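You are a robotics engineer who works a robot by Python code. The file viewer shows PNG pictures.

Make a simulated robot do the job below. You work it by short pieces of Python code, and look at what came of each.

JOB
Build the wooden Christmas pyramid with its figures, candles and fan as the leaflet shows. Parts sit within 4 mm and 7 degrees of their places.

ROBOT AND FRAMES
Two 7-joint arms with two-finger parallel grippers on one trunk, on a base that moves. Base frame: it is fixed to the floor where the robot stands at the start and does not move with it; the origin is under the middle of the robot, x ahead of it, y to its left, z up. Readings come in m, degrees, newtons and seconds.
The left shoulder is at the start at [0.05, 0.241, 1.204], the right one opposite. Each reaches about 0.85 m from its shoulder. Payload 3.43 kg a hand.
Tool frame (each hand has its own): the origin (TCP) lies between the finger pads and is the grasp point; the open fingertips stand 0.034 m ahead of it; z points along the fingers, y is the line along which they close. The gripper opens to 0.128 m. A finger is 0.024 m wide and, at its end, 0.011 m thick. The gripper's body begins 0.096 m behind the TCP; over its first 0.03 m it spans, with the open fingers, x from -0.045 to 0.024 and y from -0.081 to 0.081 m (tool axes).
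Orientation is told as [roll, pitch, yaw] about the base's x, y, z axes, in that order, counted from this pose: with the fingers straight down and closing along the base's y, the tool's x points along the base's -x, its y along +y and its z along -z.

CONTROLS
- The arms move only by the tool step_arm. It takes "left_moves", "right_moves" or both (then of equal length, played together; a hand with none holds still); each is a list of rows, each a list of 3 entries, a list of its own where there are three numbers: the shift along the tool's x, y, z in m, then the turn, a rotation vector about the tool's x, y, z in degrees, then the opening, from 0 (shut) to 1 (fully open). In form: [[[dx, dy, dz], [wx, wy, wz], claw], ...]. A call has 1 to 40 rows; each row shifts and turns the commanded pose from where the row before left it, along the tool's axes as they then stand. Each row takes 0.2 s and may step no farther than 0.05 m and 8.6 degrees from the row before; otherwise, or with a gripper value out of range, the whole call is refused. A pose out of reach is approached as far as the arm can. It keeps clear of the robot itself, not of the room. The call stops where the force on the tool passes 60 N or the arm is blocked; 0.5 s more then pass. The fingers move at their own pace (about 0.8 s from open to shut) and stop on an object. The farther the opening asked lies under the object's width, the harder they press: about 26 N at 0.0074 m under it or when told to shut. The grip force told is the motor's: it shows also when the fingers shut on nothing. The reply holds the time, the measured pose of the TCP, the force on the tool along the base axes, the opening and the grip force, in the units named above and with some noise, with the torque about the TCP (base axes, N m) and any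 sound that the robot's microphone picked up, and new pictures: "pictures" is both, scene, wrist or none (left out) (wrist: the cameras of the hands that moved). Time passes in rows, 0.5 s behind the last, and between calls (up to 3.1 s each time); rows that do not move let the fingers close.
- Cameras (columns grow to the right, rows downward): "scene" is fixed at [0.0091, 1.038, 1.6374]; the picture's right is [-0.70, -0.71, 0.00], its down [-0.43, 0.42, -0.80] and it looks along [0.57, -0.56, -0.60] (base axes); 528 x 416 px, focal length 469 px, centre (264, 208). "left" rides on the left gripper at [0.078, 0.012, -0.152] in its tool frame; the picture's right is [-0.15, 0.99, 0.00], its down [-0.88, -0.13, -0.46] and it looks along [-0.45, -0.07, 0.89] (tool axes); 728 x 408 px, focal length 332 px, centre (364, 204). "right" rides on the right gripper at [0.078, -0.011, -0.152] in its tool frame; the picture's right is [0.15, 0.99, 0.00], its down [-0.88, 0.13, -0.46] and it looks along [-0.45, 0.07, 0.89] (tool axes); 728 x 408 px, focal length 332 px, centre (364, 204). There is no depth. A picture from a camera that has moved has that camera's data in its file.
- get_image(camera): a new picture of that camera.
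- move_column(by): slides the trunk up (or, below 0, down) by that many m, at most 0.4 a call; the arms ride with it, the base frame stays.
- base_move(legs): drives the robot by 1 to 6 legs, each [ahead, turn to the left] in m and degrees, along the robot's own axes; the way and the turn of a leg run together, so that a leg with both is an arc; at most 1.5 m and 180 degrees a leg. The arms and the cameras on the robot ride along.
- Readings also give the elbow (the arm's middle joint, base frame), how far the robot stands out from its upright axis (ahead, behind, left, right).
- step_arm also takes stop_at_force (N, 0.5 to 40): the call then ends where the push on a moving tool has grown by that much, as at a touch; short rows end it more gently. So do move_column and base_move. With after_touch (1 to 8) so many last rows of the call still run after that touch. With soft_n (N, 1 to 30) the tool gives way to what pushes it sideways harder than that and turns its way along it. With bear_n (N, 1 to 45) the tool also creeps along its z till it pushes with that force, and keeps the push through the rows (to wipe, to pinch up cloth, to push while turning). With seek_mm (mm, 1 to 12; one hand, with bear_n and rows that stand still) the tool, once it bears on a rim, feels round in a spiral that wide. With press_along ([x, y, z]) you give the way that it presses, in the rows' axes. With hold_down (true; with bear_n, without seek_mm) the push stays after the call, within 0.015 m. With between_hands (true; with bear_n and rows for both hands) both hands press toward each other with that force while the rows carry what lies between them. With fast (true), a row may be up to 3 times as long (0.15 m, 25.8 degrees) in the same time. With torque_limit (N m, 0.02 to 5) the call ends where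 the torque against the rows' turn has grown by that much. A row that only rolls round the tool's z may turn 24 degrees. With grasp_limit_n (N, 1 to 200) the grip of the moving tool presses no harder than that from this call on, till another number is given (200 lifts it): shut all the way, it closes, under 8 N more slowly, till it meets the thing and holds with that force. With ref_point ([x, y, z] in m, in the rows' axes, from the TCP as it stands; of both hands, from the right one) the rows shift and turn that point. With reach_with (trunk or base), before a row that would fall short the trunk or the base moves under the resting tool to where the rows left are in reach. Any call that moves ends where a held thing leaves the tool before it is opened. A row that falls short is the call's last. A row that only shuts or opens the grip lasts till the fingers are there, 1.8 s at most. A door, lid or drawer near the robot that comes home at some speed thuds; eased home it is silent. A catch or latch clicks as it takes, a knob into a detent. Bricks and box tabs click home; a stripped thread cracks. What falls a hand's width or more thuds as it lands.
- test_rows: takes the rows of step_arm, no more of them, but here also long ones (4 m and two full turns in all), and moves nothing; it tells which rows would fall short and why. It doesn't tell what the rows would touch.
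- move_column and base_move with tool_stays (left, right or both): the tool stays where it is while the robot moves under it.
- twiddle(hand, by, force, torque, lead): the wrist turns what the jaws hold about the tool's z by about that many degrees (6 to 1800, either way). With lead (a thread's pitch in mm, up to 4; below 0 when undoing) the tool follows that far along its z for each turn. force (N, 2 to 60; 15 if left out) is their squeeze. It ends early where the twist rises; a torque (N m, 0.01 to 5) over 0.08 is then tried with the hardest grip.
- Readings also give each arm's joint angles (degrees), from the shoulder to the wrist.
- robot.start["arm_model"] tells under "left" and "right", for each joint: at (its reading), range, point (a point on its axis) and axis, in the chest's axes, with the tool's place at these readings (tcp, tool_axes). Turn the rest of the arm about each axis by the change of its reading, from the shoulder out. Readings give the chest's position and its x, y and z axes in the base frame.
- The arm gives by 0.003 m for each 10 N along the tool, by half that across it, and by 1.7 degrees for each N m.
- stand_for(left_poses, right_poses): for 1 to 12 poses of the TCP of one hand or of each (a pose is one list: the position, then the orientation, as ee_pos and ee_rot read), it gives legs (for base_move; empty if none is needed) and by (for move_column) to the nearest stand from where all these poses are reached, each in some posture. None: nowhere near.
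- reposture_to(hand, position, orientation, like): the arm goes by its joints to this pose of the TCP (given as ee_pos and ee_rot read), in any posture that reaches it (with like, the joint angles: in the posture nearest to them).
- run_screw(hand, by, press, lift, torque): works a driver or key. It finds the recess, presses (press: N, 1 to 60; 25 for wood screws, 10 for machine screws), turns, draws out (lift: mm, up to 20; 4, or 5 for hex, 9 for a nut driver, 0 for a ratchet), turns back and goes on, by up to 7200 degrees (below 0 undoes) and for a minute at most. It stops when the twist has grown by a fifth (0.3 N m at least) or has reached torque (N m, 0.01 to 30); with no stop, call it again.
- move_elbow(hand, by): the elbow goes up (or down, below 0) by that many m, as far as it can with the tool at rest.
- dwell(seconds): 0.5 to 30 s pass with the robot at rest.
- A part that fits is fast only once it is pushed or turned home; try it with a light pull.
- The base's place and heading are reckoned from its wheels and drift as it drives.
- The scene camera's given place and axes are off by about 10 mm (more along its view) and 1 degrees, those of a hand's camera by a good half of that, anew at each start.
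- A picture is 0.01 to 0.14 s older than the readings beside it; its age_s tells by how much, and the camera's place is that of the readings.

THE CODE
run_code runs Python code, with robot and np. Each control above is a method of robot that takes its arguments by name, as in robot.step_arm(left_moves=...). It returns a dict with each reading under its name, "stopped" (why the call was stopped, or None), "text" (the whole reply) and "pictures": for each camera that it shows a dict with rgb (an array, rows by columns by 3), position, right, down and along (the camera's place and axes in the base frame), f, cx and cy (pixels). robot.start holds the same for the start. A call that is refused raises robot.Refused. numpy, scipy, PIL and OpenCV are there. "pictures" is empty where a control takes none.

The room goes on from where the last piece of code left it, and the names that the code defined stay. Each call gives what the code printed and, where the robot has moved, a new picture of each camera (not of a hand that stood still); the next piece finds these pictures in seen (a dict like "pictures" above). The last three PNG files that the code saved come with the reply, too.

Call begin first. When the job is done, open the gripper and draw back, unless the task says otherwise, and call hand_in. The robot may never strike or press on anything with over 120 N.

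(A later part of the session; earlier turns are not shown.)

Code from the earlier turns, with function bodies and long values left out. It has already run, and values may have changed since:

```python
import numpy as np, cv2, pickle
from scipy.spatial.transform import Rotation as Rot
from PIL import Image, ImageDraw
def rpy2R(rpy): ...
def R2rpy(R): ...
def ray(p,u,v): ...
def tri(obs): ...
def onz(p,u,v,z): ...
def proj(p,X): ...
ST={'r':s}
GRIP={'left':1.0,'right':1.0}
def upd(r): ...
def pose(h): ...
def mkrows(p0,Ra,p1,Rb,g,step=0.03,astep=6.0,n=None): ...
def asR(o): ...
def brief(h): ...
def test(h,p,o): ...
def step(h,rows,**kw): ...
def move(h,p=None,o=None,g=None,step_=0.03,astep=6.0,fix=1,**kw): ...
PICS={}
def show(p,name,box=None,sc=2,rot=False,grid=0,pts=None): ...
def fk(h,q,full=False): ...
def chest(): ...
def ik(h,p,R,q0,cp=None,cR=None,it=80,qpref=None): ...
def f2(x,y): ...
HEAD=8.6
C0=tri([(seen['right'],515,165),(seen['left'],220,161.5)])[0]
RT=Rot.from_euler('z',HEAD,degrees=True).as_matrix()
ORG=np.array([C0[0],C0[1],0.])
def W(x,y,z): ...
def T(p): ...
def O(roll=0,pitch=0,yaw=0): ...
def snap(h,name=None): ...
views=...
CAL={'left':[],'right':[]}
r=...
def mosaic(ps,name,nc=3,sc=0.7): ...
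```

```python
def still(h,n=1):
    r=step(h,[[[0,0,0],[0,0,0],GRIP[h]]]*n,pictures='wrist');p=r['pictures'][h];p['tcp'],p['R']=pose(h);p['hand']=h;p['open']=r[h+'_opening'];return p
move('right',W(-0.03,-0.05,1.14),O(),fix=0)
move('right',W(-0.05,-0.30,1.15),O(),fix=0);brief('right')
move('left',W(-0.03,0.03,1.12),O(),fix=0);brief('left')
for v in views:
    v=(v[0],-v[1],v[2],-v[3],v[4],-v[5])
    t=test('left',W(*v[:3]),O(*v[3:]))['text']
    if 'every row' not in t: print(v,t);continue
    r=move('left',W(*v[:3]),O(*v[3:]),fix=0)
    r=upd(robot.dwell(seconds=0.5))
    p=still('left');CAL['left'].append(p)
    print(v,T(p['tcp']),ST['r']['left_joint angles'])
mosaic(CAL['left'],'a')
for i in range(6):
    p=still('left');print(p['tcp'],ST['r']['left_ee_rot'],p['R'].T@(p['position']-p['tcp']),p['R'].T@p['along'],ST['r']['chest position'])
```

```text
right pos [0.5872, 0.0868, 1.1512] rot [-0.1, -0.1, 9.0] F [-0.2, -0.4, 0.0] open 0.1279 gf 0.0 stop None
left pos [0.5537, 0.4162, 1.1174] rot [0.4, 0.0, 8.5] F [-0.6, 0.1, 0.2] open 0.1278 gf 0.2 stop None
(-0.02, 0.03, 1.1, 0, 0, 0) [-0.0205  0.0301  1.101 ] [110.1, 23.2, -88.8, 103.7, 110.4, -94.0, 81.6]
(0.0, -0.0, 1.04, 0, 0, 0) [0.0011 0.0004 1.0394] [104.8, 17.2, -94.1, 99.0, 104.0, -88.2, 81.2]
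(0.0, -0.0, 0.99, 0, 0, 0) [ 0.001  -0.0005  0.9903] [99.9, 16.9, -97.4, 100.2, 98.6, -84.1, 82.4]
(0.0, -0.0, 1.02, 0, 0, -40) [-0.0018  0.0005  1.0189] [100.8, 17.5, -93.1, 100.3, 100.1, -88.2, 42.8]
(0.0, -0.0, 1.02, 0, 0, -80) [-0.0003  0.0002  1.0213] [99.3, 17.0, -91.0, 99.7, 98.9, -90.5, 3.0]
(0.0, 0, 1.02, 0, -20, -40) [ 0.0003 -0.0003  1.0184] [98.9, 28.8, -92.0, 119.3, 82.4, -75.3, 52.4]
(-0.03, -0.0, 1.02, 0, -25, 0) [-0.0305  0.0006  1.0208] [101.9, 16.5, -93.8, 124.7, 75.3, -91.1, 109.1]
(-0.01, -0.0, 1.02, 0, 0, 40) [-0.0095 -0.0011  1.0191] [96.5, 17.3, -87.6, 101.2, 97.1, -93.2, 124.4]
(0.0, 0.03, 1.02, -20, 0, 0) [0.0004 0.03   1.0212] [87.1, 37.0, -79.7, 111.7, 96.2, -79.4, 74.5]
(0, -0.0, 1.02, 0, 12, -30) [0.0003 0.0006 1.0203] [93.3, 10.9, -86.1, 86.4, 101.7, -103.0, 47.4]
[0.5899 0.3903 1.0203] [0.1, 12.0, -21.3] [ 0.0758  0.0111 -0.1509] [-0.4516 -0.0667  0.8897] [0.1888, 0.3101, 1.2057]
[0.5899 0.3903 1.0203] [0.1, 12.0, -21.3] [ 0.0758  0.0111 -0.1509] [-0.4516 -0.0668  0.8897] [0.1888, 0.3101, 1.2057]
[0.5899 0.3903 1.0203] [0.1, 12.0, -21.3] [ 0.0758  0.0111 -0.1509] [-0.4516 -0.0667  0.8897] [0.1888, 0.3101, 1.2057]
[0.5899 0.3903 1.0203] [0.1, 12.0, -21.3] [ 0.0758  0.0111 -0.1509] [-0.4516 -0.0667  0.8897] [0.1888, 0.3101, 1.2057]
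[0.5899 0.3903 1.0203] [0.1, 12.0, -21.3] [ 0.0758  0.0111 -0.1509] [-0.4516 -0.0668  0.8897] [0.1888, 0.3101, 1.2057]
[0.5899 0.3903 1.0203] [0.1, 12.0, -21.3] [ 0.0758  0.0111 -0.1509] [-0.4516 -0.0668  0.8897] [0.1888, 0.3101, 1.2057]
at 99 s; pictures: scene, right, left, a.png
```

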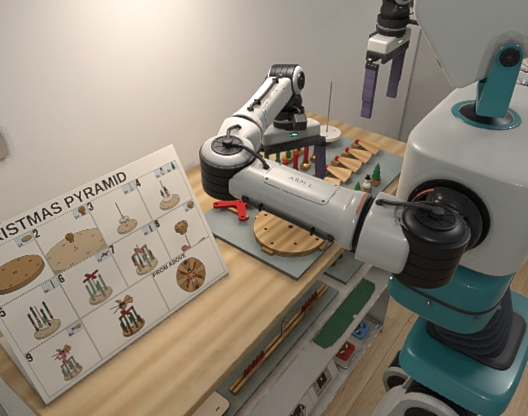

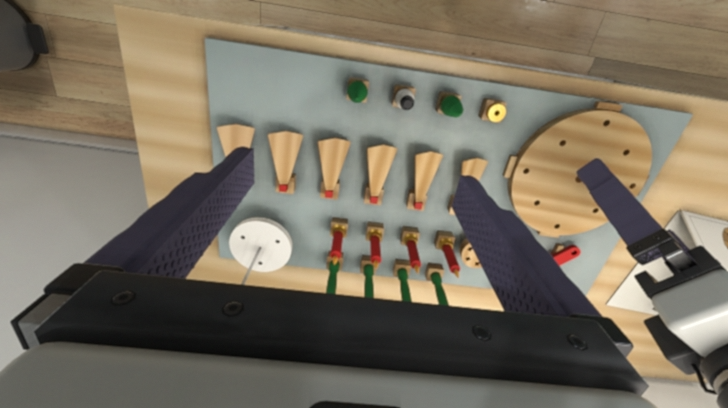

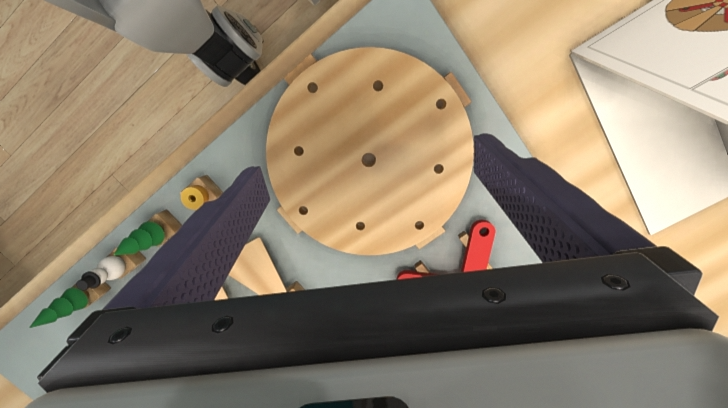

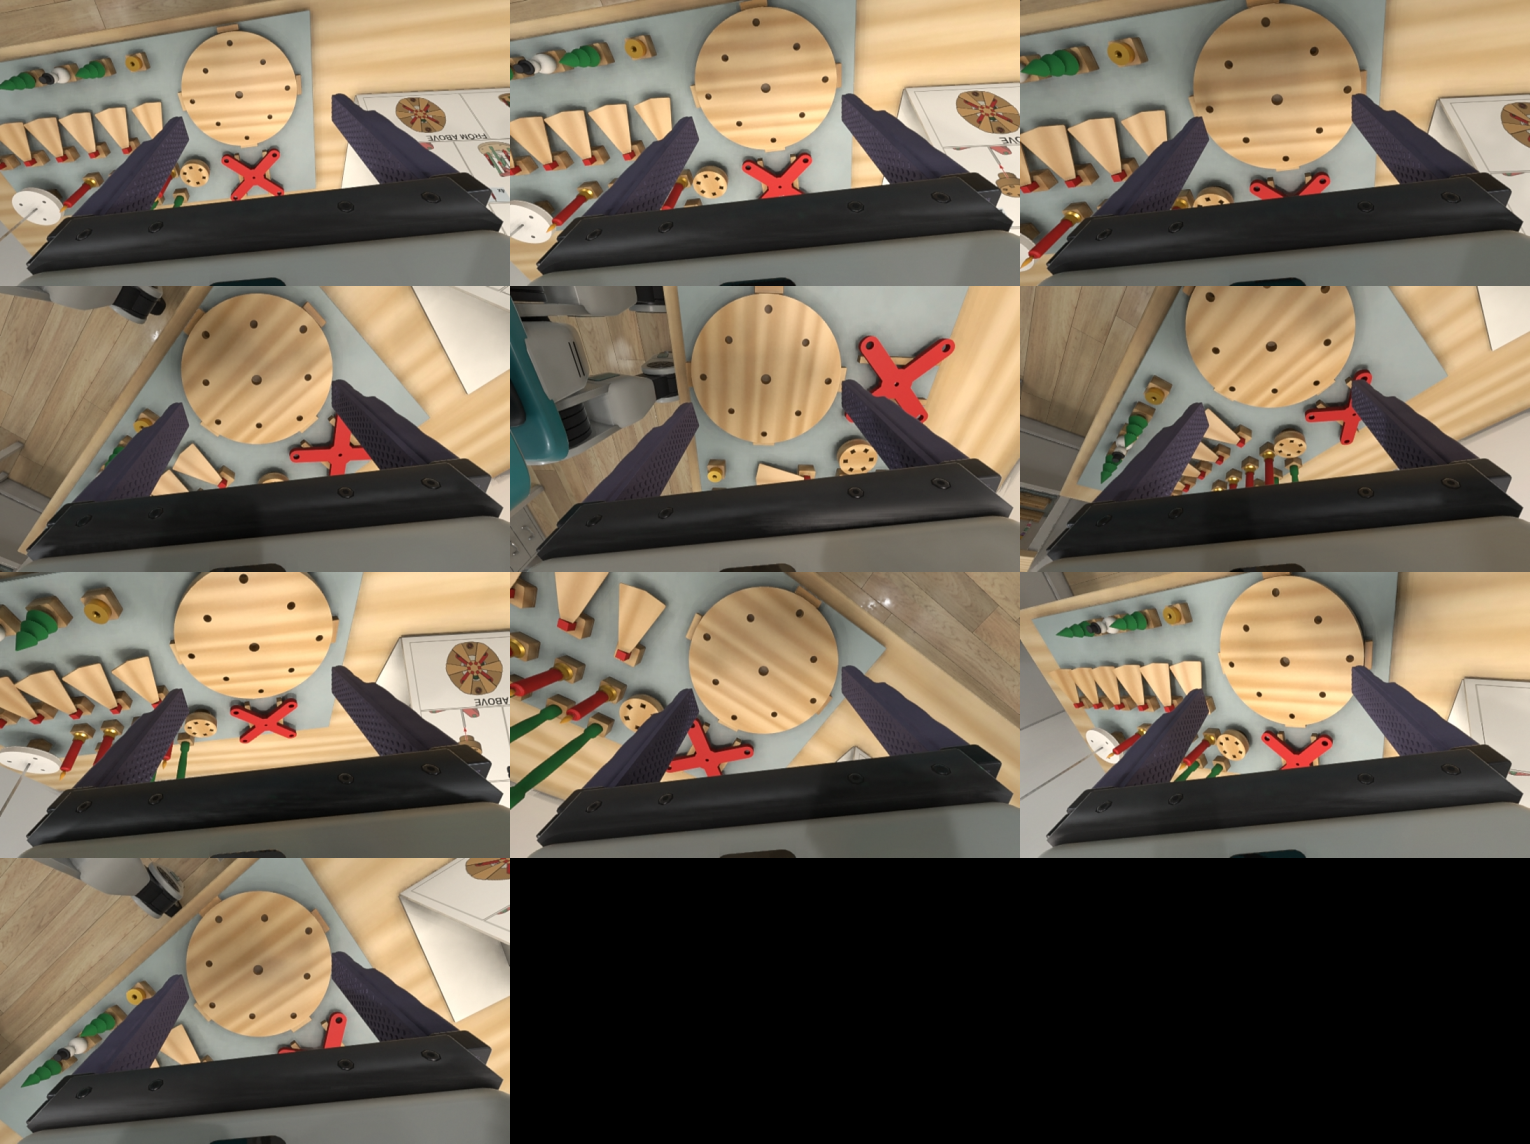

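```python
from scipy.optimize import least_squares
from scipy import ndimage as ndi
def holes_model(cx,cy,z,a,r1,r2):
    pts=[[cx,cy,z]]
    for k in range(8):
        r=r1 if k%2==0 else r2;t=np.radians(a+45*k);pts.append([cx+r*np.cos(t),cy+r*np.sin(t),z])
    return np.array(pts)
def darkblob(img,u,v,rad=11,frac=0.5):
    g=img[...,0].astype(float);H,Wd=g.shape
    u0,v0=int(round(u)),int(round(v))
    if u0<rad+1 or v0<rad+1 or u0>Wd-rad-2 or v0>H-rad-2: return None
    for it in range(2):
        if u0<rad or v0<rad or u0>Wd-rad-1 or v0>H-rad-1: return None
        w=g[v0-rad:v0+rad+1,u0-rad:u0+rad+1]
        ring=np.r_[w[0],w[-1],w[:,0],w[:,-1]];bg=np.median(ring)
        wz=ndi.zoom(w,(4*(2*rad)+1)/(2*rad+1),order=3)
        lo=np.percentile(wz,2);m=wz<(bg*0.72 if lo<bg*0.6 else (bg+lo)/2)
        lab,n=ndi.label(m)
        if n==0: return None
        cs=np.array(ndi.center_of_mass(m,lab,range(1,n+1)));ar=ndi.sum(m,lab,range(1,n+1))
        sc=np.linalg.norm(cs-4*rad,axis=1)+1e3*(ar<16*8);k=np.argmin(sc)
        if sc[k]>4*rad: return None
        mk=ndi.binary_fill_holes(lab==k+1);c=np.array(ndi.center_of_mass(mk))/4-rad
        edge=mk[0].any() or mk[-1].any() or mk[:,0].any() or mk[:,-1].any()
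        uu,vv=u0+c[1],v0+c[0];u0,v0=int(round(uu)),int(round(vv))
    if edge: return None
    return uu,vv,mk.sum()/16
HM=holes_model(C0[0],C0[1],0.893,HEAD,0.075,0.06)
p=CAL['left'][2];print([onz(p,*q,0.893)-C0 for q in [(351,31),(420,73),(271,133)]])
OBS=[]
for h in CAL:
    for i,p in enumerate(CAL[h]):
        uv=proj(p,HM);pts=[]
        for k in range(9):
            b=darkblob(p['rgb'],*uv[k],rad=13)
            if b: OBS.append((h,i,k,b[0],b[1],b[2]));pts.append(b[:2])
        print(h,i,len(pts),end='; ')
        print(p['R'].T@(p['position']-p['tcp']))
p=CAL['left'][2];show(p,'a',box=(230,0,510,260),sc=4,pts=[o[3:5] for o in OBS if o[:2]==('left',2)]+list(proj(p,HM)))
```

```text
[array([-0.0774, -0.009 ,  0.0037]), array([-0.0515,  0.0386,  0.0037]), array([-0.0091, -0.0705,  0.0037])]
left 0 9; [ 0.0768  0.0126 -0.1503]
left 1 9; [ 0.0774  0.0104 -0.1519]
left 2 9; [ 0.0763  0.0111 -0.1501]
left 3 9; [ 0.0752  0.0119 -0.1515]
left 4 9; [ 0.0758  0.0119 -0.1515]
left 5 6; [ 0.0764  0.0113 -0.1528]
left 6 8; [ 0.0762  0.0107 -0.1504]
left 7 9; [ 0.0751  0.0103 -0.1518]
left 8 9; [ 0.0764  0.0118 -0.1516]
left 9 9; [ 0.0758  0.011  -0.1509]
right 0 9; [ 0.0801 -0.0109 -0.1512]
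right 1 9; [ 0.078  -0.0103 -0.1531]
right 2 9; [ 0.0785 -0.009  -0.1513]
right 3 9; [ 0.0774 -0.0101 -0.1516]
right 4 9; [ 0.0762 -0.0108 -0.1508]
right 5 6; [ 0.0775 -0.0108 -0.152 ]
right 6 6; [ 0.0769 -0.0101 -0.1527]
right 7 9; [ 0.0778 -0.012  -0.1526]
right 8 9; [ 0.0792 -0.0108 -0.1515]
right 9 9; [ 0.0765 -0.0107 -0.1517]
at 99 s; pictures: a.png
```

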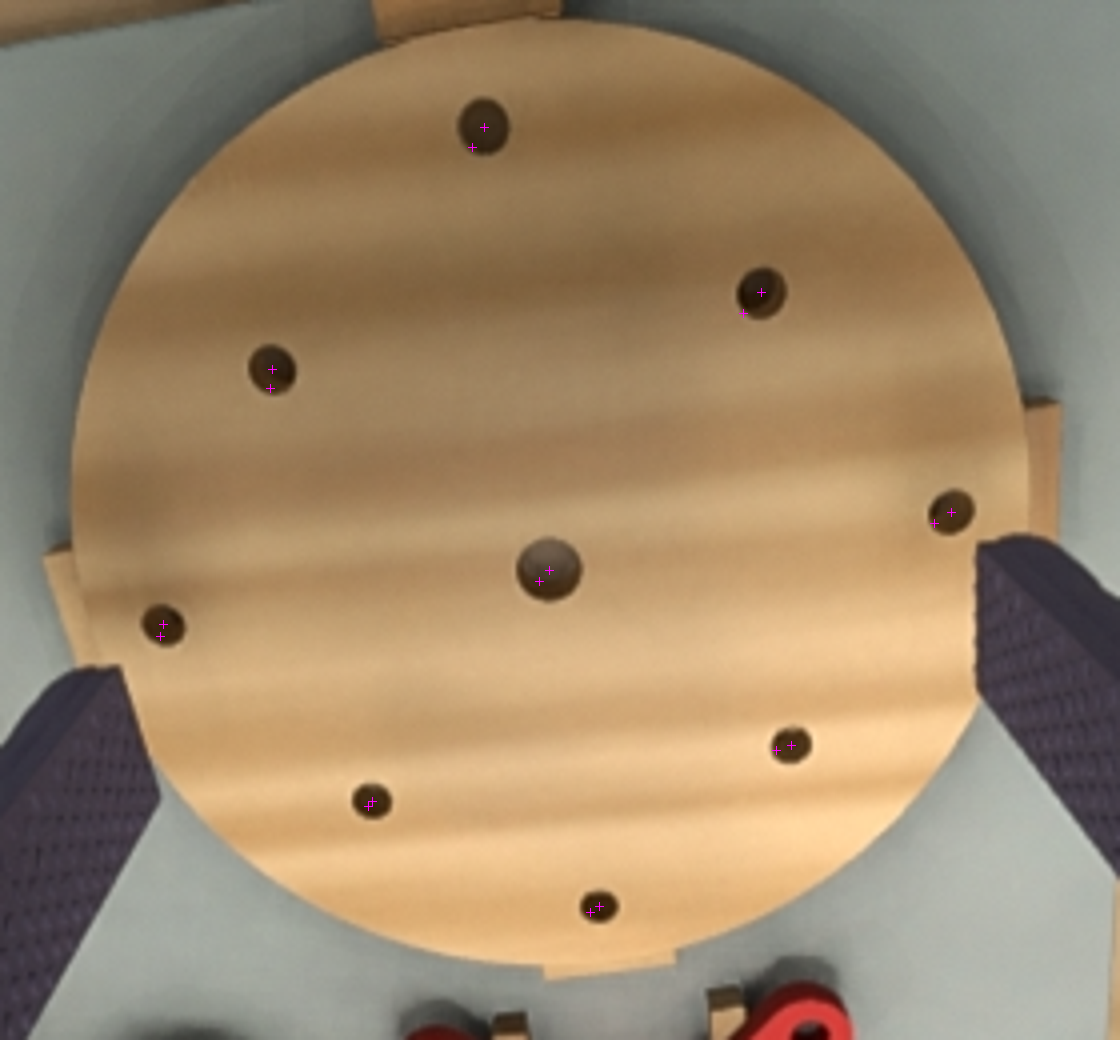

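```python
def camR(p): 
    M=np.stack([p['right'],p['down'],p['along']],1);u,_,vt=np.linalg.svd(M);return u@vt
NOM={h:np.mean([p['R'].T@(p['position']-p['tcp']) for p in CAL[h]],0) for h in CAL};print(NOM)
def cam_of(p,c,src='cam'):
    Rc=camR(p);o=p['position'] if src=='cam' else p['tcp']+p['R']@NOM[p['hand']]
    return o+Rc@c[:3],Rc@Rot.from_rotvec(c[3:6]).as_matrix()
def pj(o,Rc,X,c):
    d=(np.asarray(X)-o)@Rc;x=d[...,:2]/d[...,2:3];r2=(x**2).sum(-1,keepdims=True)
    return x*(1+c[7]*r2)*332.2*(1+c[6])+np.array([363.5,203.5])
def resid(x,src,intr):
    H=holes_model(*x[:6]);cs={'left':x[6:14].copy(),'right':x[14:22].copy()};out=[]
    if not intr:
        for h in cs: cs[h][6:]=0
    for h,i,k,u,v,a in OBS:
        o,Rc=cam_of(CAL[h][i],cs[h],src);out+=list(pj(o,Rc,H[k],cs[h])-[u,v])
    return np.r_[out,x[12:14]*1,x[20:22]*1]
x0=np.r_[C0[0],C0[1],0.893,HEAD,0.075,0.06,np.zeros(16)]
for src in ['cam','tcp']:
    for intr in [0,1]:
        f=least_squares(resid,x0,args=(src,intr),x_scale='jac');print(src,intr,np.sqrt(np.mean(f.fun**2)));print(f.x[:6],'\n',f.x[6:14],'\n',f.x[14:])
```

```text
{'left': array([ 0.0761,  0.0113, -0.1513]), 'right': array([ 0.0778, -0.0105, -0.1518])}
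cam 0 0.6933682796311327
[0.5887 0.3896 0.9073 8.8992 0.0748 0.0607] 
 [-0.0022  0.0044 -0.008  -0.0087  0.0017 -0.007   0.     -0.    ] 
 [ 0.0031 -0.0022 -0.0137 -0.0133  0.0031  0.0025  0.      0.    ]
cam 1 0.6903481032320175
[0.5887 0.3896 0.9074 8.9146 0.0746 0.0606] 
 [-0.0021  0.0046 -0.0093 -0.0076  0.0013 -0.0074  0.0053  0.0098] 
 [ 0.0028 -0.0013 -0.0193 -0.0097  0.0041  0.0027  0.0197  0.0245]
tcp 0 0.6107200470876181
[0.5889 0.3892 0.9083 8.9918 0.0743 0.0603] 
 [-0.0042  0.0073 -0.0066  0.0003  0.0078 -0.0068 -0.     -0.    ] 
 [ 0.0048  0.0019 -0.0124 -0.     -0.0032 -0.0007  0.      0.    ]
tcp 1 0.6093368803522212
[0.5889 0.3892 0.9082 8.9884 0.0744 0.0603] 
 [-0.0043  0.0071 -0.0054 -0.0006  0.008  -0.0066 -0.0041 -0.0096] 
 [ 0.005   0.0015 -0.0101 -0.0015 -0.0036 -0.0009 -0.007  -0.0176]
at 99 s; pictures: none, as the robot has not moved
```

```python
VI=[(h,i) for h in CAL for i in range(len(CAL[h]))]
def base_cam(p,w=0.5):
    return camR(p), w*p['position']+(1-w)*(p['tcp']+p['R']@NOM[p['hand']])
def resid2(x,intr,w=0.5,parts=False):
    H=holes_model(*x[:6]);cs={'left':x[6:14].copy(),'right':x[14:22].copy()};out=[];D=x[22:].reshape(-1,6)
    if not intr:
        for h in cs: cs[h][6:]=0
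    cams={}
    for j,(h,i) in enumerate(VI):
        Rc,o=base_cam(CAL[h][i],w);c=cs[h]
        cams[h,i]=(o+Rc@c[:3]+D[j,:3],Rot.from_rotvec(D[j,3:]).as_matrix()@Rc@Rot.from_rotvec(c[3:6]).as_matrix())
    for h,i,k,u,v,a in OBS:
        out+=list((pj(*cams[h,i],H[k],cs[h])-[u,v])/0.1)
    if parts: return np.array(out)*0.1,D,cams
    return np.r_[out,(D[:,:3]/0.0007).ravel(),(D[:,3:]/np.radians(0.1)).ravel(),x[12:14]*10,x[20:22]*10]
x1=np.r_[f.x,np.zeros(6*len(VI))]
for intr in [1,0]:
    f2_=least_squares(resid2,x1,args=(intr,),x_scale='jac');e,D,cams=resid2(f2_.x,intr,parts=True)
    print(intr,f2_.cost,e.std(),D[:,:3].std(0)*1e3,np.degrees(D[:,3:].std(0)));print(f2_.x[:6],'\n',f2_.x[6:14],'\n',f2_.x[14:22])
for j,(h,i) in enumerate(VI):
    p=CAL[h][i];dd=p['position']-(p['tcp']+p['R']@NOM[h])
    print(h,i,((D[j,:3]-dd/2)*1e3).round(2),((D[j,:3]+dd/2)*1e3).round(2),np.degrees(D[j,3:]).round(2),np.degrees(Rot.from_matrix(p['R'].T@camR(p)).as_rotvec()).round(2))
```

```text
1 75.68219013672967 0.06189558904916434 [0.2606 0.3102 0.3202] [0.0397 0.0461 0.0355]
[0.5885 0.3894 0.9081 8.4692 0.0741 0.0602] 
 [-0.001   0.005  -0.0074 -0.0056 -0.0044 -0.0016  0.0048  0.0034] 
 [ 0.0037  0.0016 -0.0124  0.0001 -0.0007  0.01    0.0018  0.002 ]
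0 76.56871972854938 0.06217144097888888 [0.2635 0.3143 0.3296] [0.0394 0.0478 0.035 ]
[0.5885 0.3894 0.908  8.4716 0.0744 0.0603] 
 [-0.001   0.005  -0.0068 -0.0059 -0.0044 -0.0017 -0.     -0.    ] 
 [ 0.0037  0.0017 -0.0126  0.     -0.0006  0.0099  0.     -0.    ]
left 0 [ 0.37 -0.2   0.14] [-0.53  0.99 -0.88] [ 0.03  0.03 -0.04] [-20.13 -23.39  96.29]
left 1 [ 0.37  0.9  -0.01] [-0.77 -0.21  0.61] [0.02 0.03 0.03] [-20.17 -23.23  96.43]
left 2 [-0.21 -0.18  1.02] [-0.34 -0.4  -0.16] [-0.02  0.09  0.01] [-20.16 -23.28  96.41]
left 3 [-0.42 -0.27 -0.2 ] [ 0.67 -0.27  0.  ] [-0.03 -0.02 -0.07] [-20.   -23.12  96.25]
left 4 [-0.9  -0.24 -0.25] [-0.21 -0.33 -0.06] [-0.07  0.06  0.06] [-20.18 -23.31  96.42]
left 5 [ 0.33 -0.33 -0.97] [-0.29  0.1   0.39] [0.01 0.02 0.01] [-20.14 -23.26  96.29]
left 6 [-0.31 -0.09  0.29] [ 0.11 -0.64 -0.57] [-0.03 -0.05  0.02] [-20.04 -23.21  96.35]
left 7 [-0.36  0.51  0.13] [1.07 0.68 0.7 ] [ 0.05 -0.05  0.02] [-20.02 -23.23  96.52]
left 8 [-0.08 -0.   -0.43] [-0.38  0.53 -0.28] [0.04 0.03 0.  ] [-20.1  -23.4   96.35]
left 9 [-0.13  0.37  0.3 ] [ 0.04 -0.03 -0.12] [ 0.   -0.   -0.07] [-20.08 -23.27  96.31]
right 0 [1.29 0.13 0.42] [-0.92 -0.55 -0.22] [-0.04 -0.01 -0.01] [-22.45 -19.22  80.1 ]
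right 1 [ 0.15 -0.08 -0.45] [-0.06  0.14  0.81] [ 0.    0.   -0.04] [-22.29 -19.22  80.04]
right 2 [ 0.6  -0.72  0.15] [-0.3   0.7  -0.39] [-0.09  0.13 -0.04] [-22.52 -19.32  80.04]
right 3 [ 0.48 -0.42 -0.21] [ 0.4   0.13 -0.43] [-0.04  0.02  0.02] [-22.44 -19.27  79.98]
right 4 [-0.35 -1.47  0.52] [-0.07  0.13 -0.56] [0.07 0.01 0.03] [-22.31 -19.32  79.99]
right 5 [ 0.06  0.18 -0.92] [ 0.42  0.2  -0.67] [ 0.05 -0.03 -0.01] [-22.21 -19.14  80.02]
right 6 [-0.17 -0.64 -0.47] [ 0.19 -0.09  0.72] [ 0.   -0.03 -0.  ] [-22.27 -19.26  79.98]
right 7 [0.44 0.9  0.26] [-0.27 -0.34  0.98] [ 0.02 -0.01  0.04] [-22.32 -19.45  80.  ]
right 8 [1.17 0.43 0.28] [-0.24  0.11 -0.15] [ 0.02 -0.05 -0.01] [-22.3  -19.32  80.07]
right 9 [-0.98 -0.17  0.57] [0.13 0.5  0.13] [ 0.03  0.06 -0.02] [-22.25 -19.32  79.97]
at 99 s; pictures: none, as the robot has not moved
```

```python
XC=f2_.x.copy();CC={'left':XC[6:14].copy(),'right':XC[14:22].copy()}
HEAD=float(XC[3]);RT=Rot.from_euler('z',HEAD,degrees=True).as_matrix();ORG=np.array([XC[0],XC[1],0.]);ZP=XC[2];R1,R2=XC[4],XC[5]
HOLES=holes_model(0,0,ZP,0,R1,R2)
# camera in tool frame
CT={}
for h in CAL:
    Rm=Rot.from_matrix([p['R'].T@camR(p) for p in CAL[h]]).mean().as_matrix()
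    CT[h]=dict(Rn=Rm,t=NOM[h]+Rm@CC[h][:3],R=Rm@Rot.from_rotvec(CC[h][3:6]).as_matrix())
print(CT)
def fixcam(p):
    # best tool pose in table frame, from both noisy readings
    h=p['hand'];Ra=Rot.from_matrix([p['R'],camR(p)@CT[h]['Rn'].T]).mean().as_matrix()
    t=0.5*p['tcp']+0.5*(p['position']-Ra@NOM[h])
    p['tT']=T(t);p['RT']=RT.T@Ra;setcam(p);return p
def setcam(p):
    h=p['hand'];p['o']=p['tT']+p['RT']@CT[h]['t'];p['Rc']=p['RT']@CT[h]['R']
K0=np.array([363.5,203.5]);F0=332.2
def PJ(p,X):
    d=(np.asarray(X,float)-p['o'])@p['Rc'];return d[...,:2]/d[...,2:3]*F0+K0
def RAY(p,u,v):
    d=p['Rc']@np.array([(u-K0[0])/F0,(v-K0[1])/F0,1]);return p['o'],d/np.linalg.norm(d)
def ONZ(p,u,v,z):
    o,d=RAY(p,u,v);return o+d*(z-o[2])/d[2]
def TRI(obs):
    A=np.zeros((3,3));b=np.zeros(3);rs=[]
    for p,u,v in obs:
        o,d=RAY(p,u,v);M=np.eye(3)-np.outer(d,d);A+=M;b+=M@o;rs.append((o,M))
    x=np.linalg.solve(A,b);return x,np.array([np.linalg.norm(M@(x-o)) for o,M in rs])*1e3
for j,(h,i) in enumerate(VI):
    p=fixcam(CAL[h][i]);o,Rc=cams[h,i];p['o']=T(o);p['Rc']=RT.T@Rc
# commanded-pose tracking in the table frame
def RO(roll=0,pitch=0,yaw=0): return rpy2R([roll,pitch,yaw])
def meas(h):
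    p,R=pose(h);return T(p),RT.T@R
CMD={h:meas(h) for h in ['left','right']}
def resync(h): CMD[h]=meas(h)
def run(h,rows,**kw):
    p,R=CMD[h]
    r=step(h,rows,**kw)
    for d,w,g in rows: p=p+R@np.array(d);R=R@Rot.from_rotvec(np.radians(w)).as_matrix()
    CMD[h]=(p,R)
    pm,Rm=meas(h)
    if r['stopped'] or 'out of reach' in r['text'] or any(k in kw for k in ['bear_n','soft_n']) or np.linalg.norm(pm-p)>0.004: resync(h);r['resync']=True
    if h in r['pictures']:
        q=r['pictures'][h];q['tcp'],q['R']=pose(h);q['hand']=h;q['open']=r[h+'_opening'];fixcam(q);q['cmd']=CMD[h]
    return r
def go(h,p=None,R=None,g=None,step_=0.03,astep=6.0,n=None,**kw):
    p0,Ra=CMD[h];p=p0 if p is None else np.array(p,float);R=Ra if R is None else (np.asarray(R) if np.shape(R)==(3,3) else RO(*R));g=GRIP[h] if g is None else g
    rows=mkrows(p0,Ra,p,R,g,step_,astep,n)
    for i in range(0,len(rows),40):
        r=run(h,rows[i:i+40],**kw)
        if r.get('resync'): break
    return r
def tst(h,p,R):
    p0,Ra=CMD[h];R=np.asarray(R) if np.shape(R)==(3,3) else RO(*R)
    return robot.test_rows(**{h+'_moves':mkrows(p0,Ra,np.array(p,float),R,GRIP[h],0.045,8)})['text']
def look(h,name=None,n=2):
    r=run(h,[[[0,0,0],[0,0,0],GRIP[h]]]*n,pictures='wrist');p=r['pictures'][h]
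    if name: PICS[name]=p
    return p
def st(h):
    r=ST['r'];p,R=meas(h);print(h,'T',p.round(4),'rpy',R2rpy(R).round(1),'F',(RT.T@r[h+'_wrist_force']).round(1),'M',(RT.T@r[h+'_wrist_torque']).round(2),'open',r[h+'_opening'],'gf',r[h+'_finger_force'])
SV=[]
for v in [(-0.03,-0.13,1.00,0,0,0),(-0.04,-0.17,1.00,0,-30,0),(0.07,-0.12,1.01,0,-10,-20),(0.05,-0.10,1.0,0,-25,-70)]:
    t=tst('left',v[:3],v[3:])
    if 'every row' not in t: print(v,t);continue
    go('left',v[:3],v[3:]);p=look('left');SV.append(p);print(v,(p['tT']-CMD['left'][0])*1e3,np.degrees(Rot.from_matrix(p['RT']@CMD['left'][1].T).as_rotvec()))
mosaic([p['rgb'][::-1,::-1].copy() for p in SV],'a',nc=2,sc=1.1)
```

```text
{'left': {'Rn': array([[-0.1462, -0.8801, -0.4517],
       [ 0.9892, -0.1302, -0.0666],
       [-0.0002, -0.4565,  0.8897]]), 't': array([ 0.0749,  0.0101, -0.1596]), 'R': array([[-0.1468, -0.8777, -0.4562],
       [ 0.9892, -0.1282, -0.0717],
       [ 0.0045, -0.4618,  0.887 ]])}, 'right': {'Rn': array([[ 0.1451, -0.8807, -0.4509],
       [ 0.9894,  0.1291,  0.0663],
       [-0.0002, -0.4557,  0.8901]]), 't': array([ 0.0825, -0.0075, -0.1638]), 'R': array([[ 0.1361, -0.8821, -0.4509],
       [ 0.9907,  0.1192,  0.0657],
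       [-0.0042, -0.4557,  0.8901]])}}
(-0.03, -0.13, 1.0, 0, 0, 0) [-1.3222 -0.1049 -0.3896] [ 0.1846  0.124  -0.154 ]
(-0.04, -0.17, 1.0, 0, -30, 0) [-1.4711 -0.4053 -0.9485] [-0.1468 -0.0882 -0.0041]
(0.07, -0.12, 1.01, 0, -10, -20) [-1.0779  0.3454  0.0761] [ 0.0113 -0.0133 -0.1473]
(0.05, -0.1, 1.0, 0, -25, -70) [ 0.2006  1.408  -1.8189] [ 0.0854 -0.1366  0.0857]
at 107 s; pictures: scene, left, a.png
```

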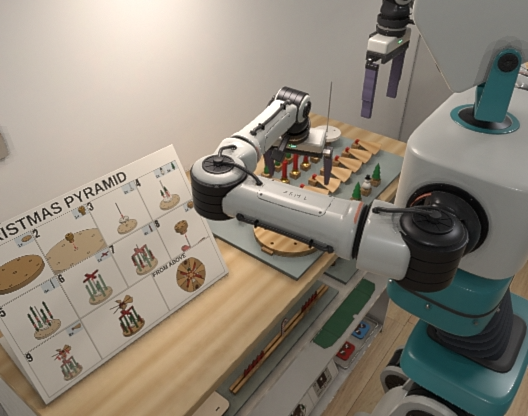

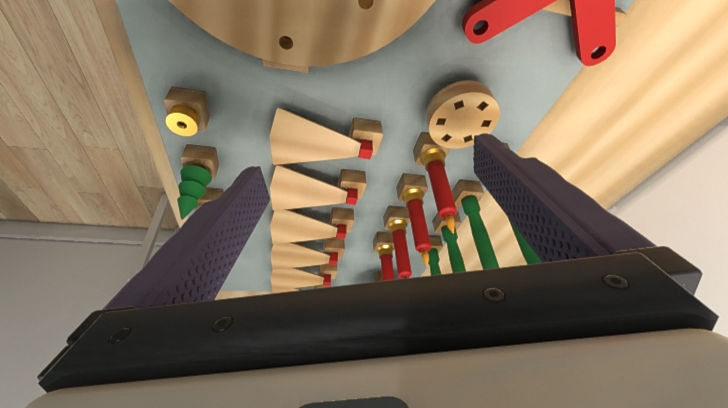

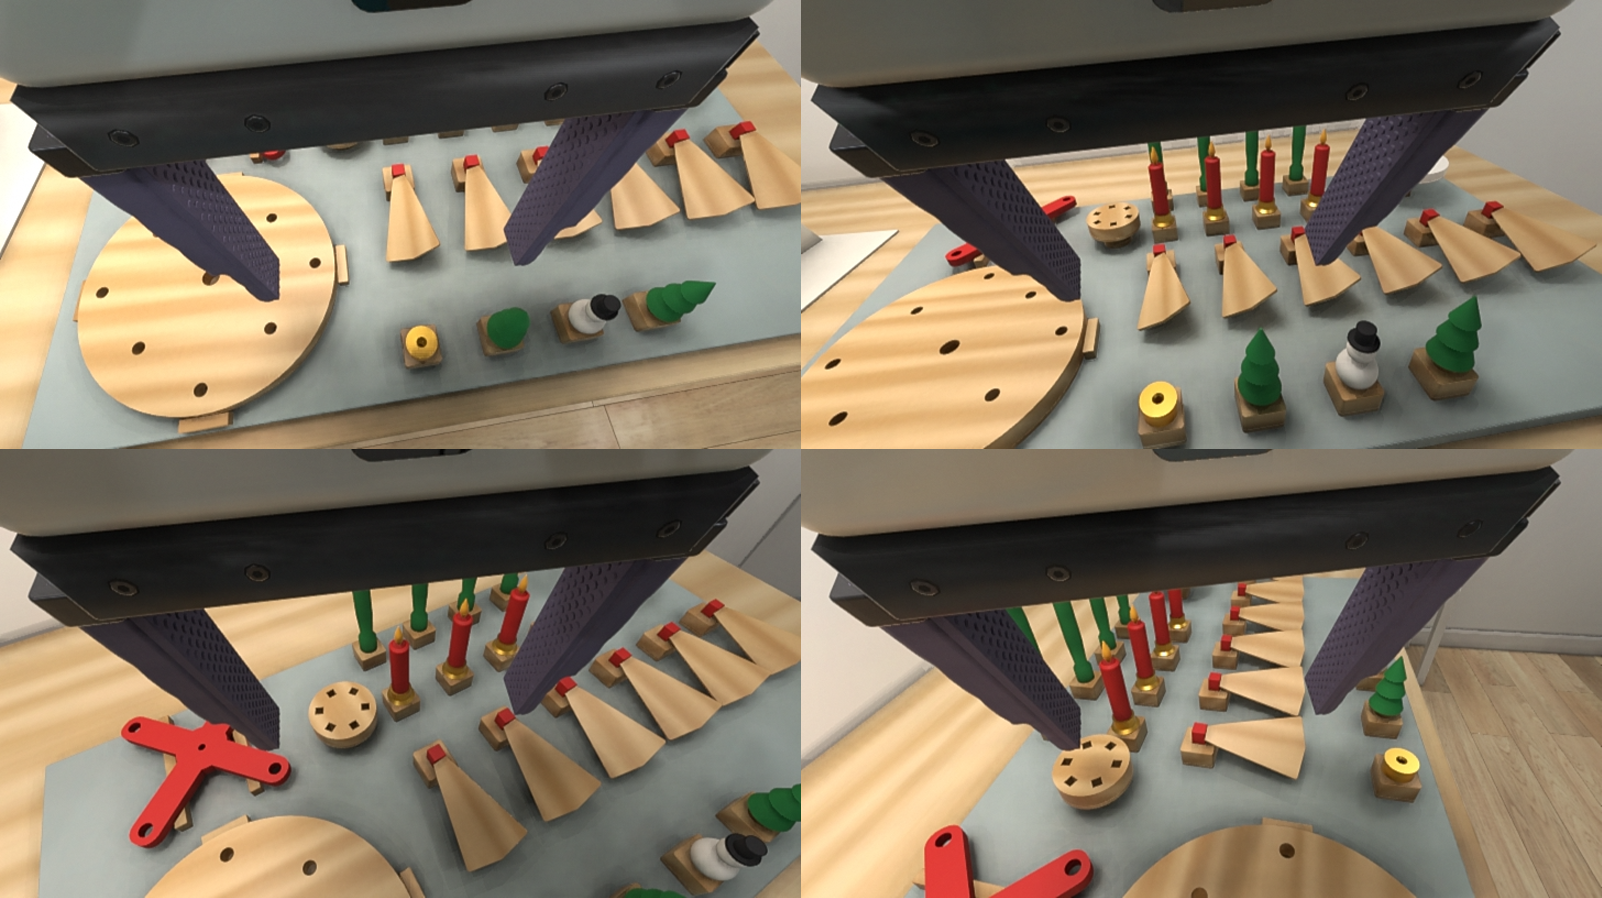

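```python
def PT(h,X):
    d=(np.asarray(X,float)-CT[h]['t'])@CT[h]['R'];return d[...,:2]/d[...,2:3]*F0+K0
tips=[[sx*0.012,sy*yy,0.034] for sx in (-1,1) for sy in (-1,1) for yy in (0.0639,0.0749)]
show(CAL['left'][2],'a',box=(200,110,560,230),sc=4,pts=PT('left',tips),grid=20)
show(CAL['right'][2],'b',box=(180,120,540,240),sc=4,pts=PT('right',tips),grid=20)
```

```text
at 107 s; pictures: a.png, b.png
```

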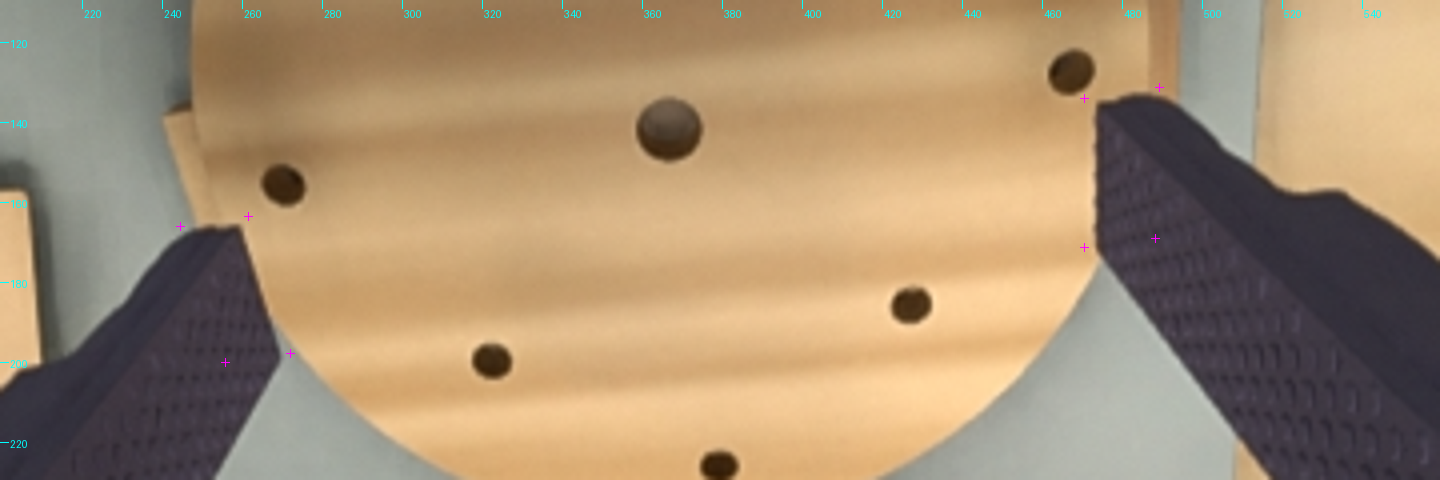

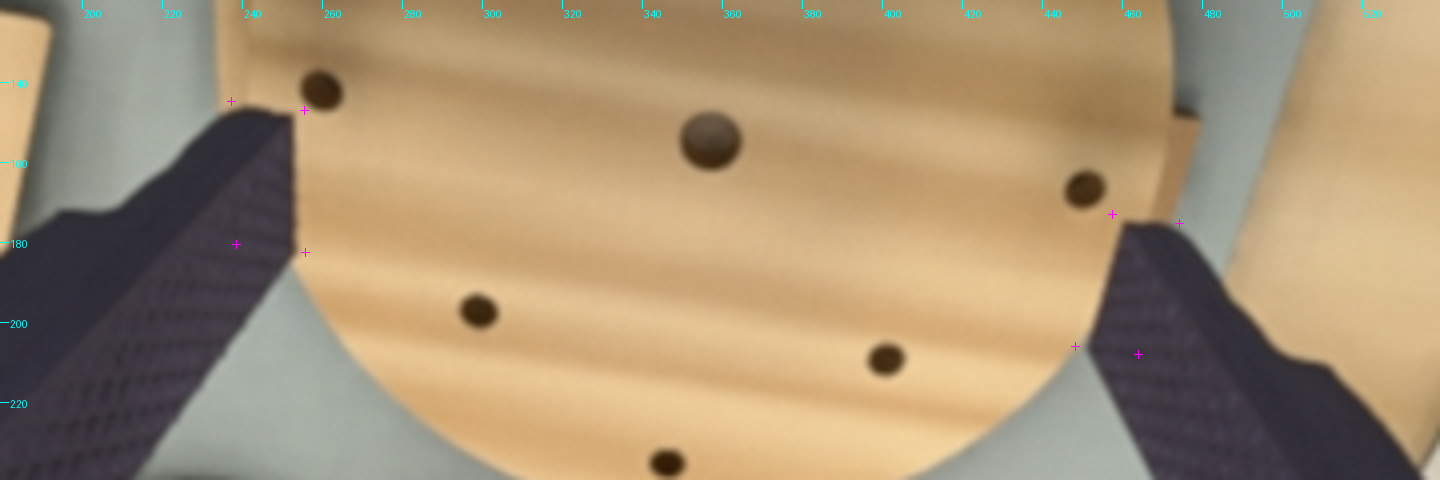

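```python
go('left',[0.0,-0.02,1.02],[0,0,0])
go('left',[0.01,0,0.975],[0,0,0])
FO={'left':[]}
def grip(h,g,**kw): return run(h,[[[0,0,0],[0,0,0],float(g)]],**kw)
for g in [0.8,0.5,0.2,0.0]:
    grip('left',g);p=look('left');FO['left'].append(p);print(g,p['open'],ST['r']['left_finger_force'])
def tipsT(o): return [[sx*0.012,sy*o/2,0.034] for sx in (-1,1) for sy in (-1,1)]
def crop(p,box,sc,pts=None,rot=False):
    im=Image.fromarray(p['rgb']).crop(box);im=im.resize((int(im.size[0]*sc),int(im.size[1]*sc)),Image.BICUBIC);d=ImageDraw.Draw(im)
    if pts is not None:
        for u,v in pts:
            X=(u-box[0]+.5)*sc;Y=(v-box[1]+.5)*sc;d.line([X-3,Y,X+3,Y],fill=(0,255,255));d.line([X,Y-3,X,Y+3],fill=(0,255,255))
    return np.array(im.rotate(180) if rot else im)
mosaic([crop(p,(270,125,470,205),4,PT('left',tipsT(p['open']))) for p in FO['left']],'a',nc=2,sc=1)
go('left',[0.03,0,0.952],[0,0,0])
r=go('left',[0.03,0,0.930],[0,0,0],step_=0.001,stop_at_force=3);st('left');print(r['text'])
go('left',[0.03,0,0.98],[0,0,0])
```

```text
0.8 0.1022 0.1
0.5 0.0642 0.0
0.2 0.0259 0.1
0.0 0.0 20.7
STOPPED: stopped in row 13 (left hand): the force on the tool changed by as much as was asked; the commanded pose now lies on the row's line, as far along as the tool got
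left T [0.0302 0.0008 0.9421] rpy [ 0.   0.  -0.1] F [0.2 0.7 0. ] M [-0.01  0.02 -0.01] open 0.0 gf 20.4
t: 120.1
left_ee_pos: [0.6183, 0.3946, 0.9421]
left_ee_rot: [0.0, 0.0, 8.4]
left_wrist_force: [0.1, 0.7, 0.0]
left_wrist_torque: [-0.01, 0.02, -0.01]
left_opening: 0.0
left_finger_force: 20.4
left_joint angles: [91.7, 15.9, -97.0, 93.8, 91.2, -83.4, 77.7]
left_elbow: [0.4957, 0.6673, 1.2091]
right_ee_pos: [0.5865, 0.0871, 1.1505]
right_ee_rot: [-0.2, -0.1, 8.9]
right_wrist_force: [0.2, 0.6, 0.3]
right_wrist_torque: [-0.02, 0.01, 0.03]
right_opening: 0.1279
right_finger_force: 0.0
right_joint angles: [115.7, 61.9, -84.6, 115.1, 113.8, -109.8, 57.5]
right_elbow: [0.4572, -0.1605, 1.2768]
left joints allow a turn about the tool's z of: [250.0, -90.0]
trunk travel left (down, up): [-0.377, 0.024]
robot x, y, heading: [0.1886, 0.3116, 8.4]
stands out: [0.481, 0.28, 0.364, 0.569]
chest position: [0.1895, 0.3102, 1.205]
chest axes: [[0.9893, 0.1456, 0.0], [-0.1456, 0.9893, 0.0], [0.0, 0.0, 1.0]]
stopped in row 13 (left hand): the force on the tool changed by as much as was asked; the commanded pose now lies on the row's line, as far along as the tool got
at 121 s; pictures: scene, left, a.png
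```

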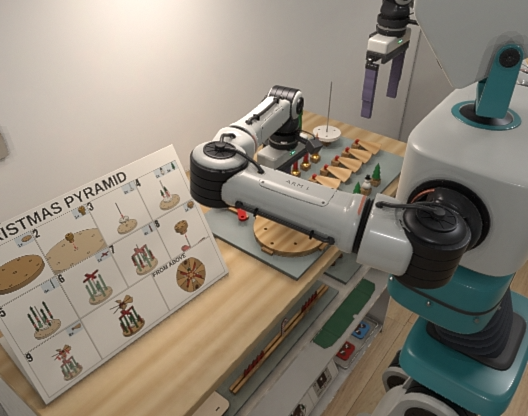

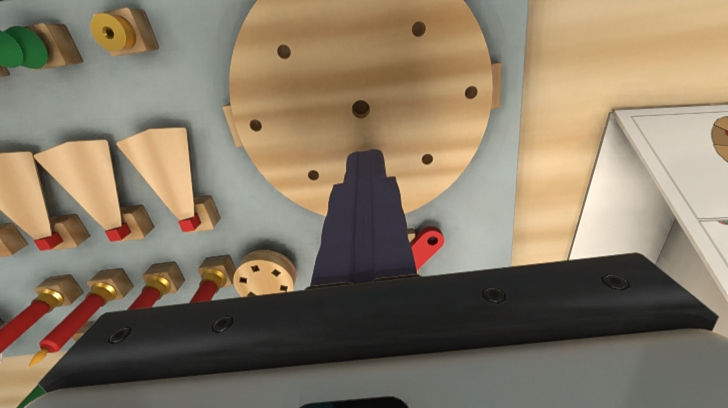

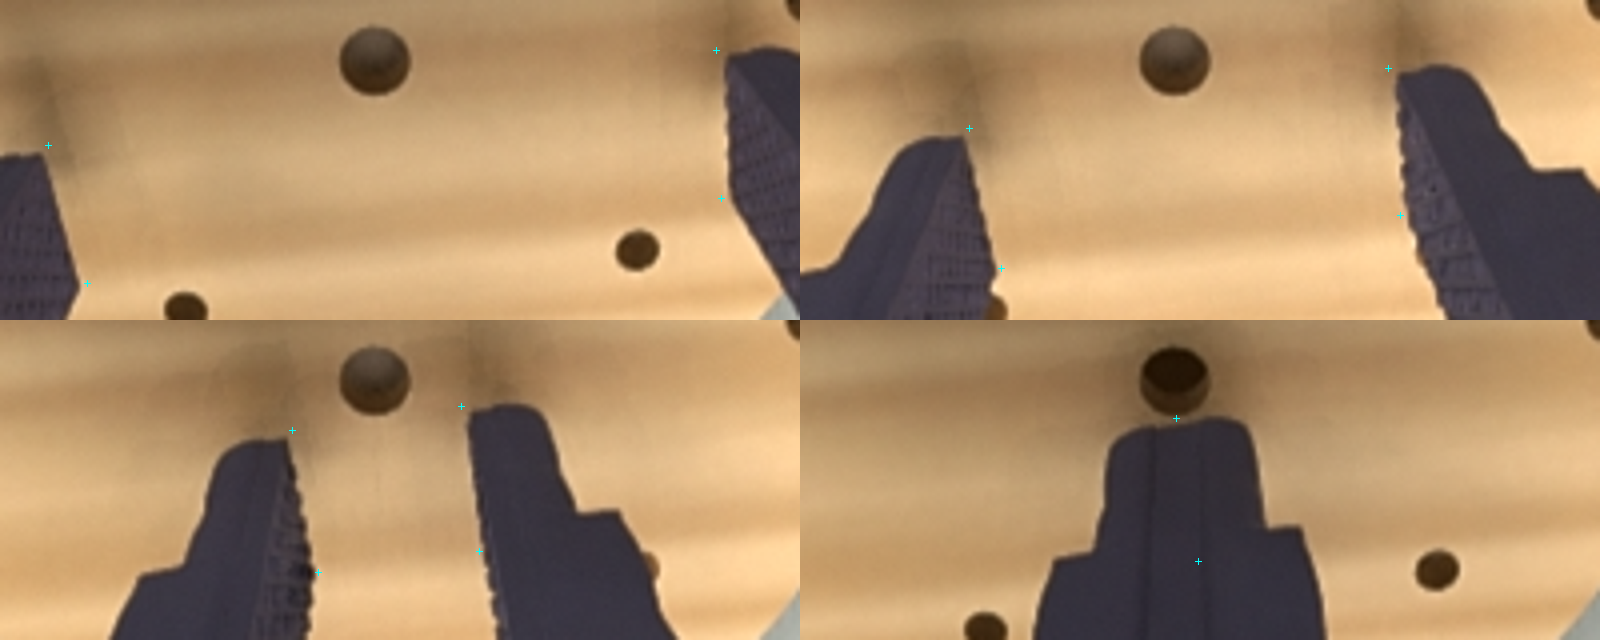

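```python
def gcrop(p,X,half=40,sc=6,pts=None,rot=False,grid=10):
    u,v=PJ(p,X) if len(X)==3 else X
    hw,hh=(half,half) if np.isscalar(half) else half
    box=(int(u)-hw,int(v)-hh,int(u)+hw,int(v)+hh)
    im=Image.fromarray(p['rgb']).crop(box);im=im.resize((int(im.size[0]*sc),int(im.size[1]*sc)),Image.BICUBIC);d=ImageDraw.Draw(im)
    if pts is not None:
        for uu,vv in pts:
            Xx=(uu-box[0]+.5)*sc;Y=(vv-box[1]+.5)*sc;d.rectangle([Xx-0.6,Y-0.6,Xx+0.6,Y+0.6],fill=(0,255,255))
    if rot: return np.array(im.rotate(180))
    if grid:
        for uu in range((box[0]//grid+1)*grid,box[2],grid):
            Xx=(uu-box[0]+.5)*sc;d.line([Xx,0,Xx,6],fill=(255,255,0));d.text((Xx-8,7),str(uu),fill=(255,255,0))
        for vv in range((box[1]//grid+1)*grid,box[3],grid):
            Y=(vv-box[1]+.5)*sc;d.line([0,Y,6,Y],fill=(255,255,0));d.text((8,Y-5),str(vv),fill=(255,255,0))
    return np.array(im)
def circ(c,r,n=40,ax=None):
    t=np.linspace(0,2*np.pi,n,endpoint=False);P_=np.stack([r*np.cos(t),r*np.sin(t),0*t],1)
    return np.asarray(c)+(P_ if ax is None else P_@ax.T)
def m2p(x,y,col=0,row=0,sc=1.1): return 727.5-(x-col*801)/sc,407.5-(y-row*449)/sc
Bq,e=TRI([(SV[0],*m2p(421,342)),(SV[1],*m2p(1158,398,1)),(SV[3],*m2p(1401,761,1,1))]);print(Bq,e)
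mosaic([gcrop(p,Bq,30,8,PJ(p,np.r_[circ(Bq,0.009),circ(Bq-[0,0,0.008],0.009),circ(Bq,0.003,12)])) for p in [SV[0],SV[1],SV[3]]],'a',3,1)
for n,o in dict(tree1=[(SV[1],m2p(1260,329,1)),(SV[3],m2p(1401,657,1,1))],tree2=[(SV[0],m2p(715,282)),(SV[1],m2p(1475,295,1))],snow=[(SV[0],m2p(611,305)),(SV[1],m2p(1366,328,1)),(SV[2],m2p(754,849,0,1))]).items():
    print(n,*TRI([(p,*q) for p,q in o]))
show(SV[1],'b',box=(90,10,450,160),sc=4.4,rot=True)
```

```text
[-0.0679 -0.1396  0.9171] [0.2894 0.1358 0.3884]
tree1 [-0.0679 -0.1947  0.9593] [0.1202 0.1202]
tree2 [-0.0669 -0.3074  0.9597] [0.2689 0.2689]
snow [-0.0693 -0.2493  0.9499] [0.518  0.3035 0.7866]
at 121 s; pictures: a.png, b.png
```

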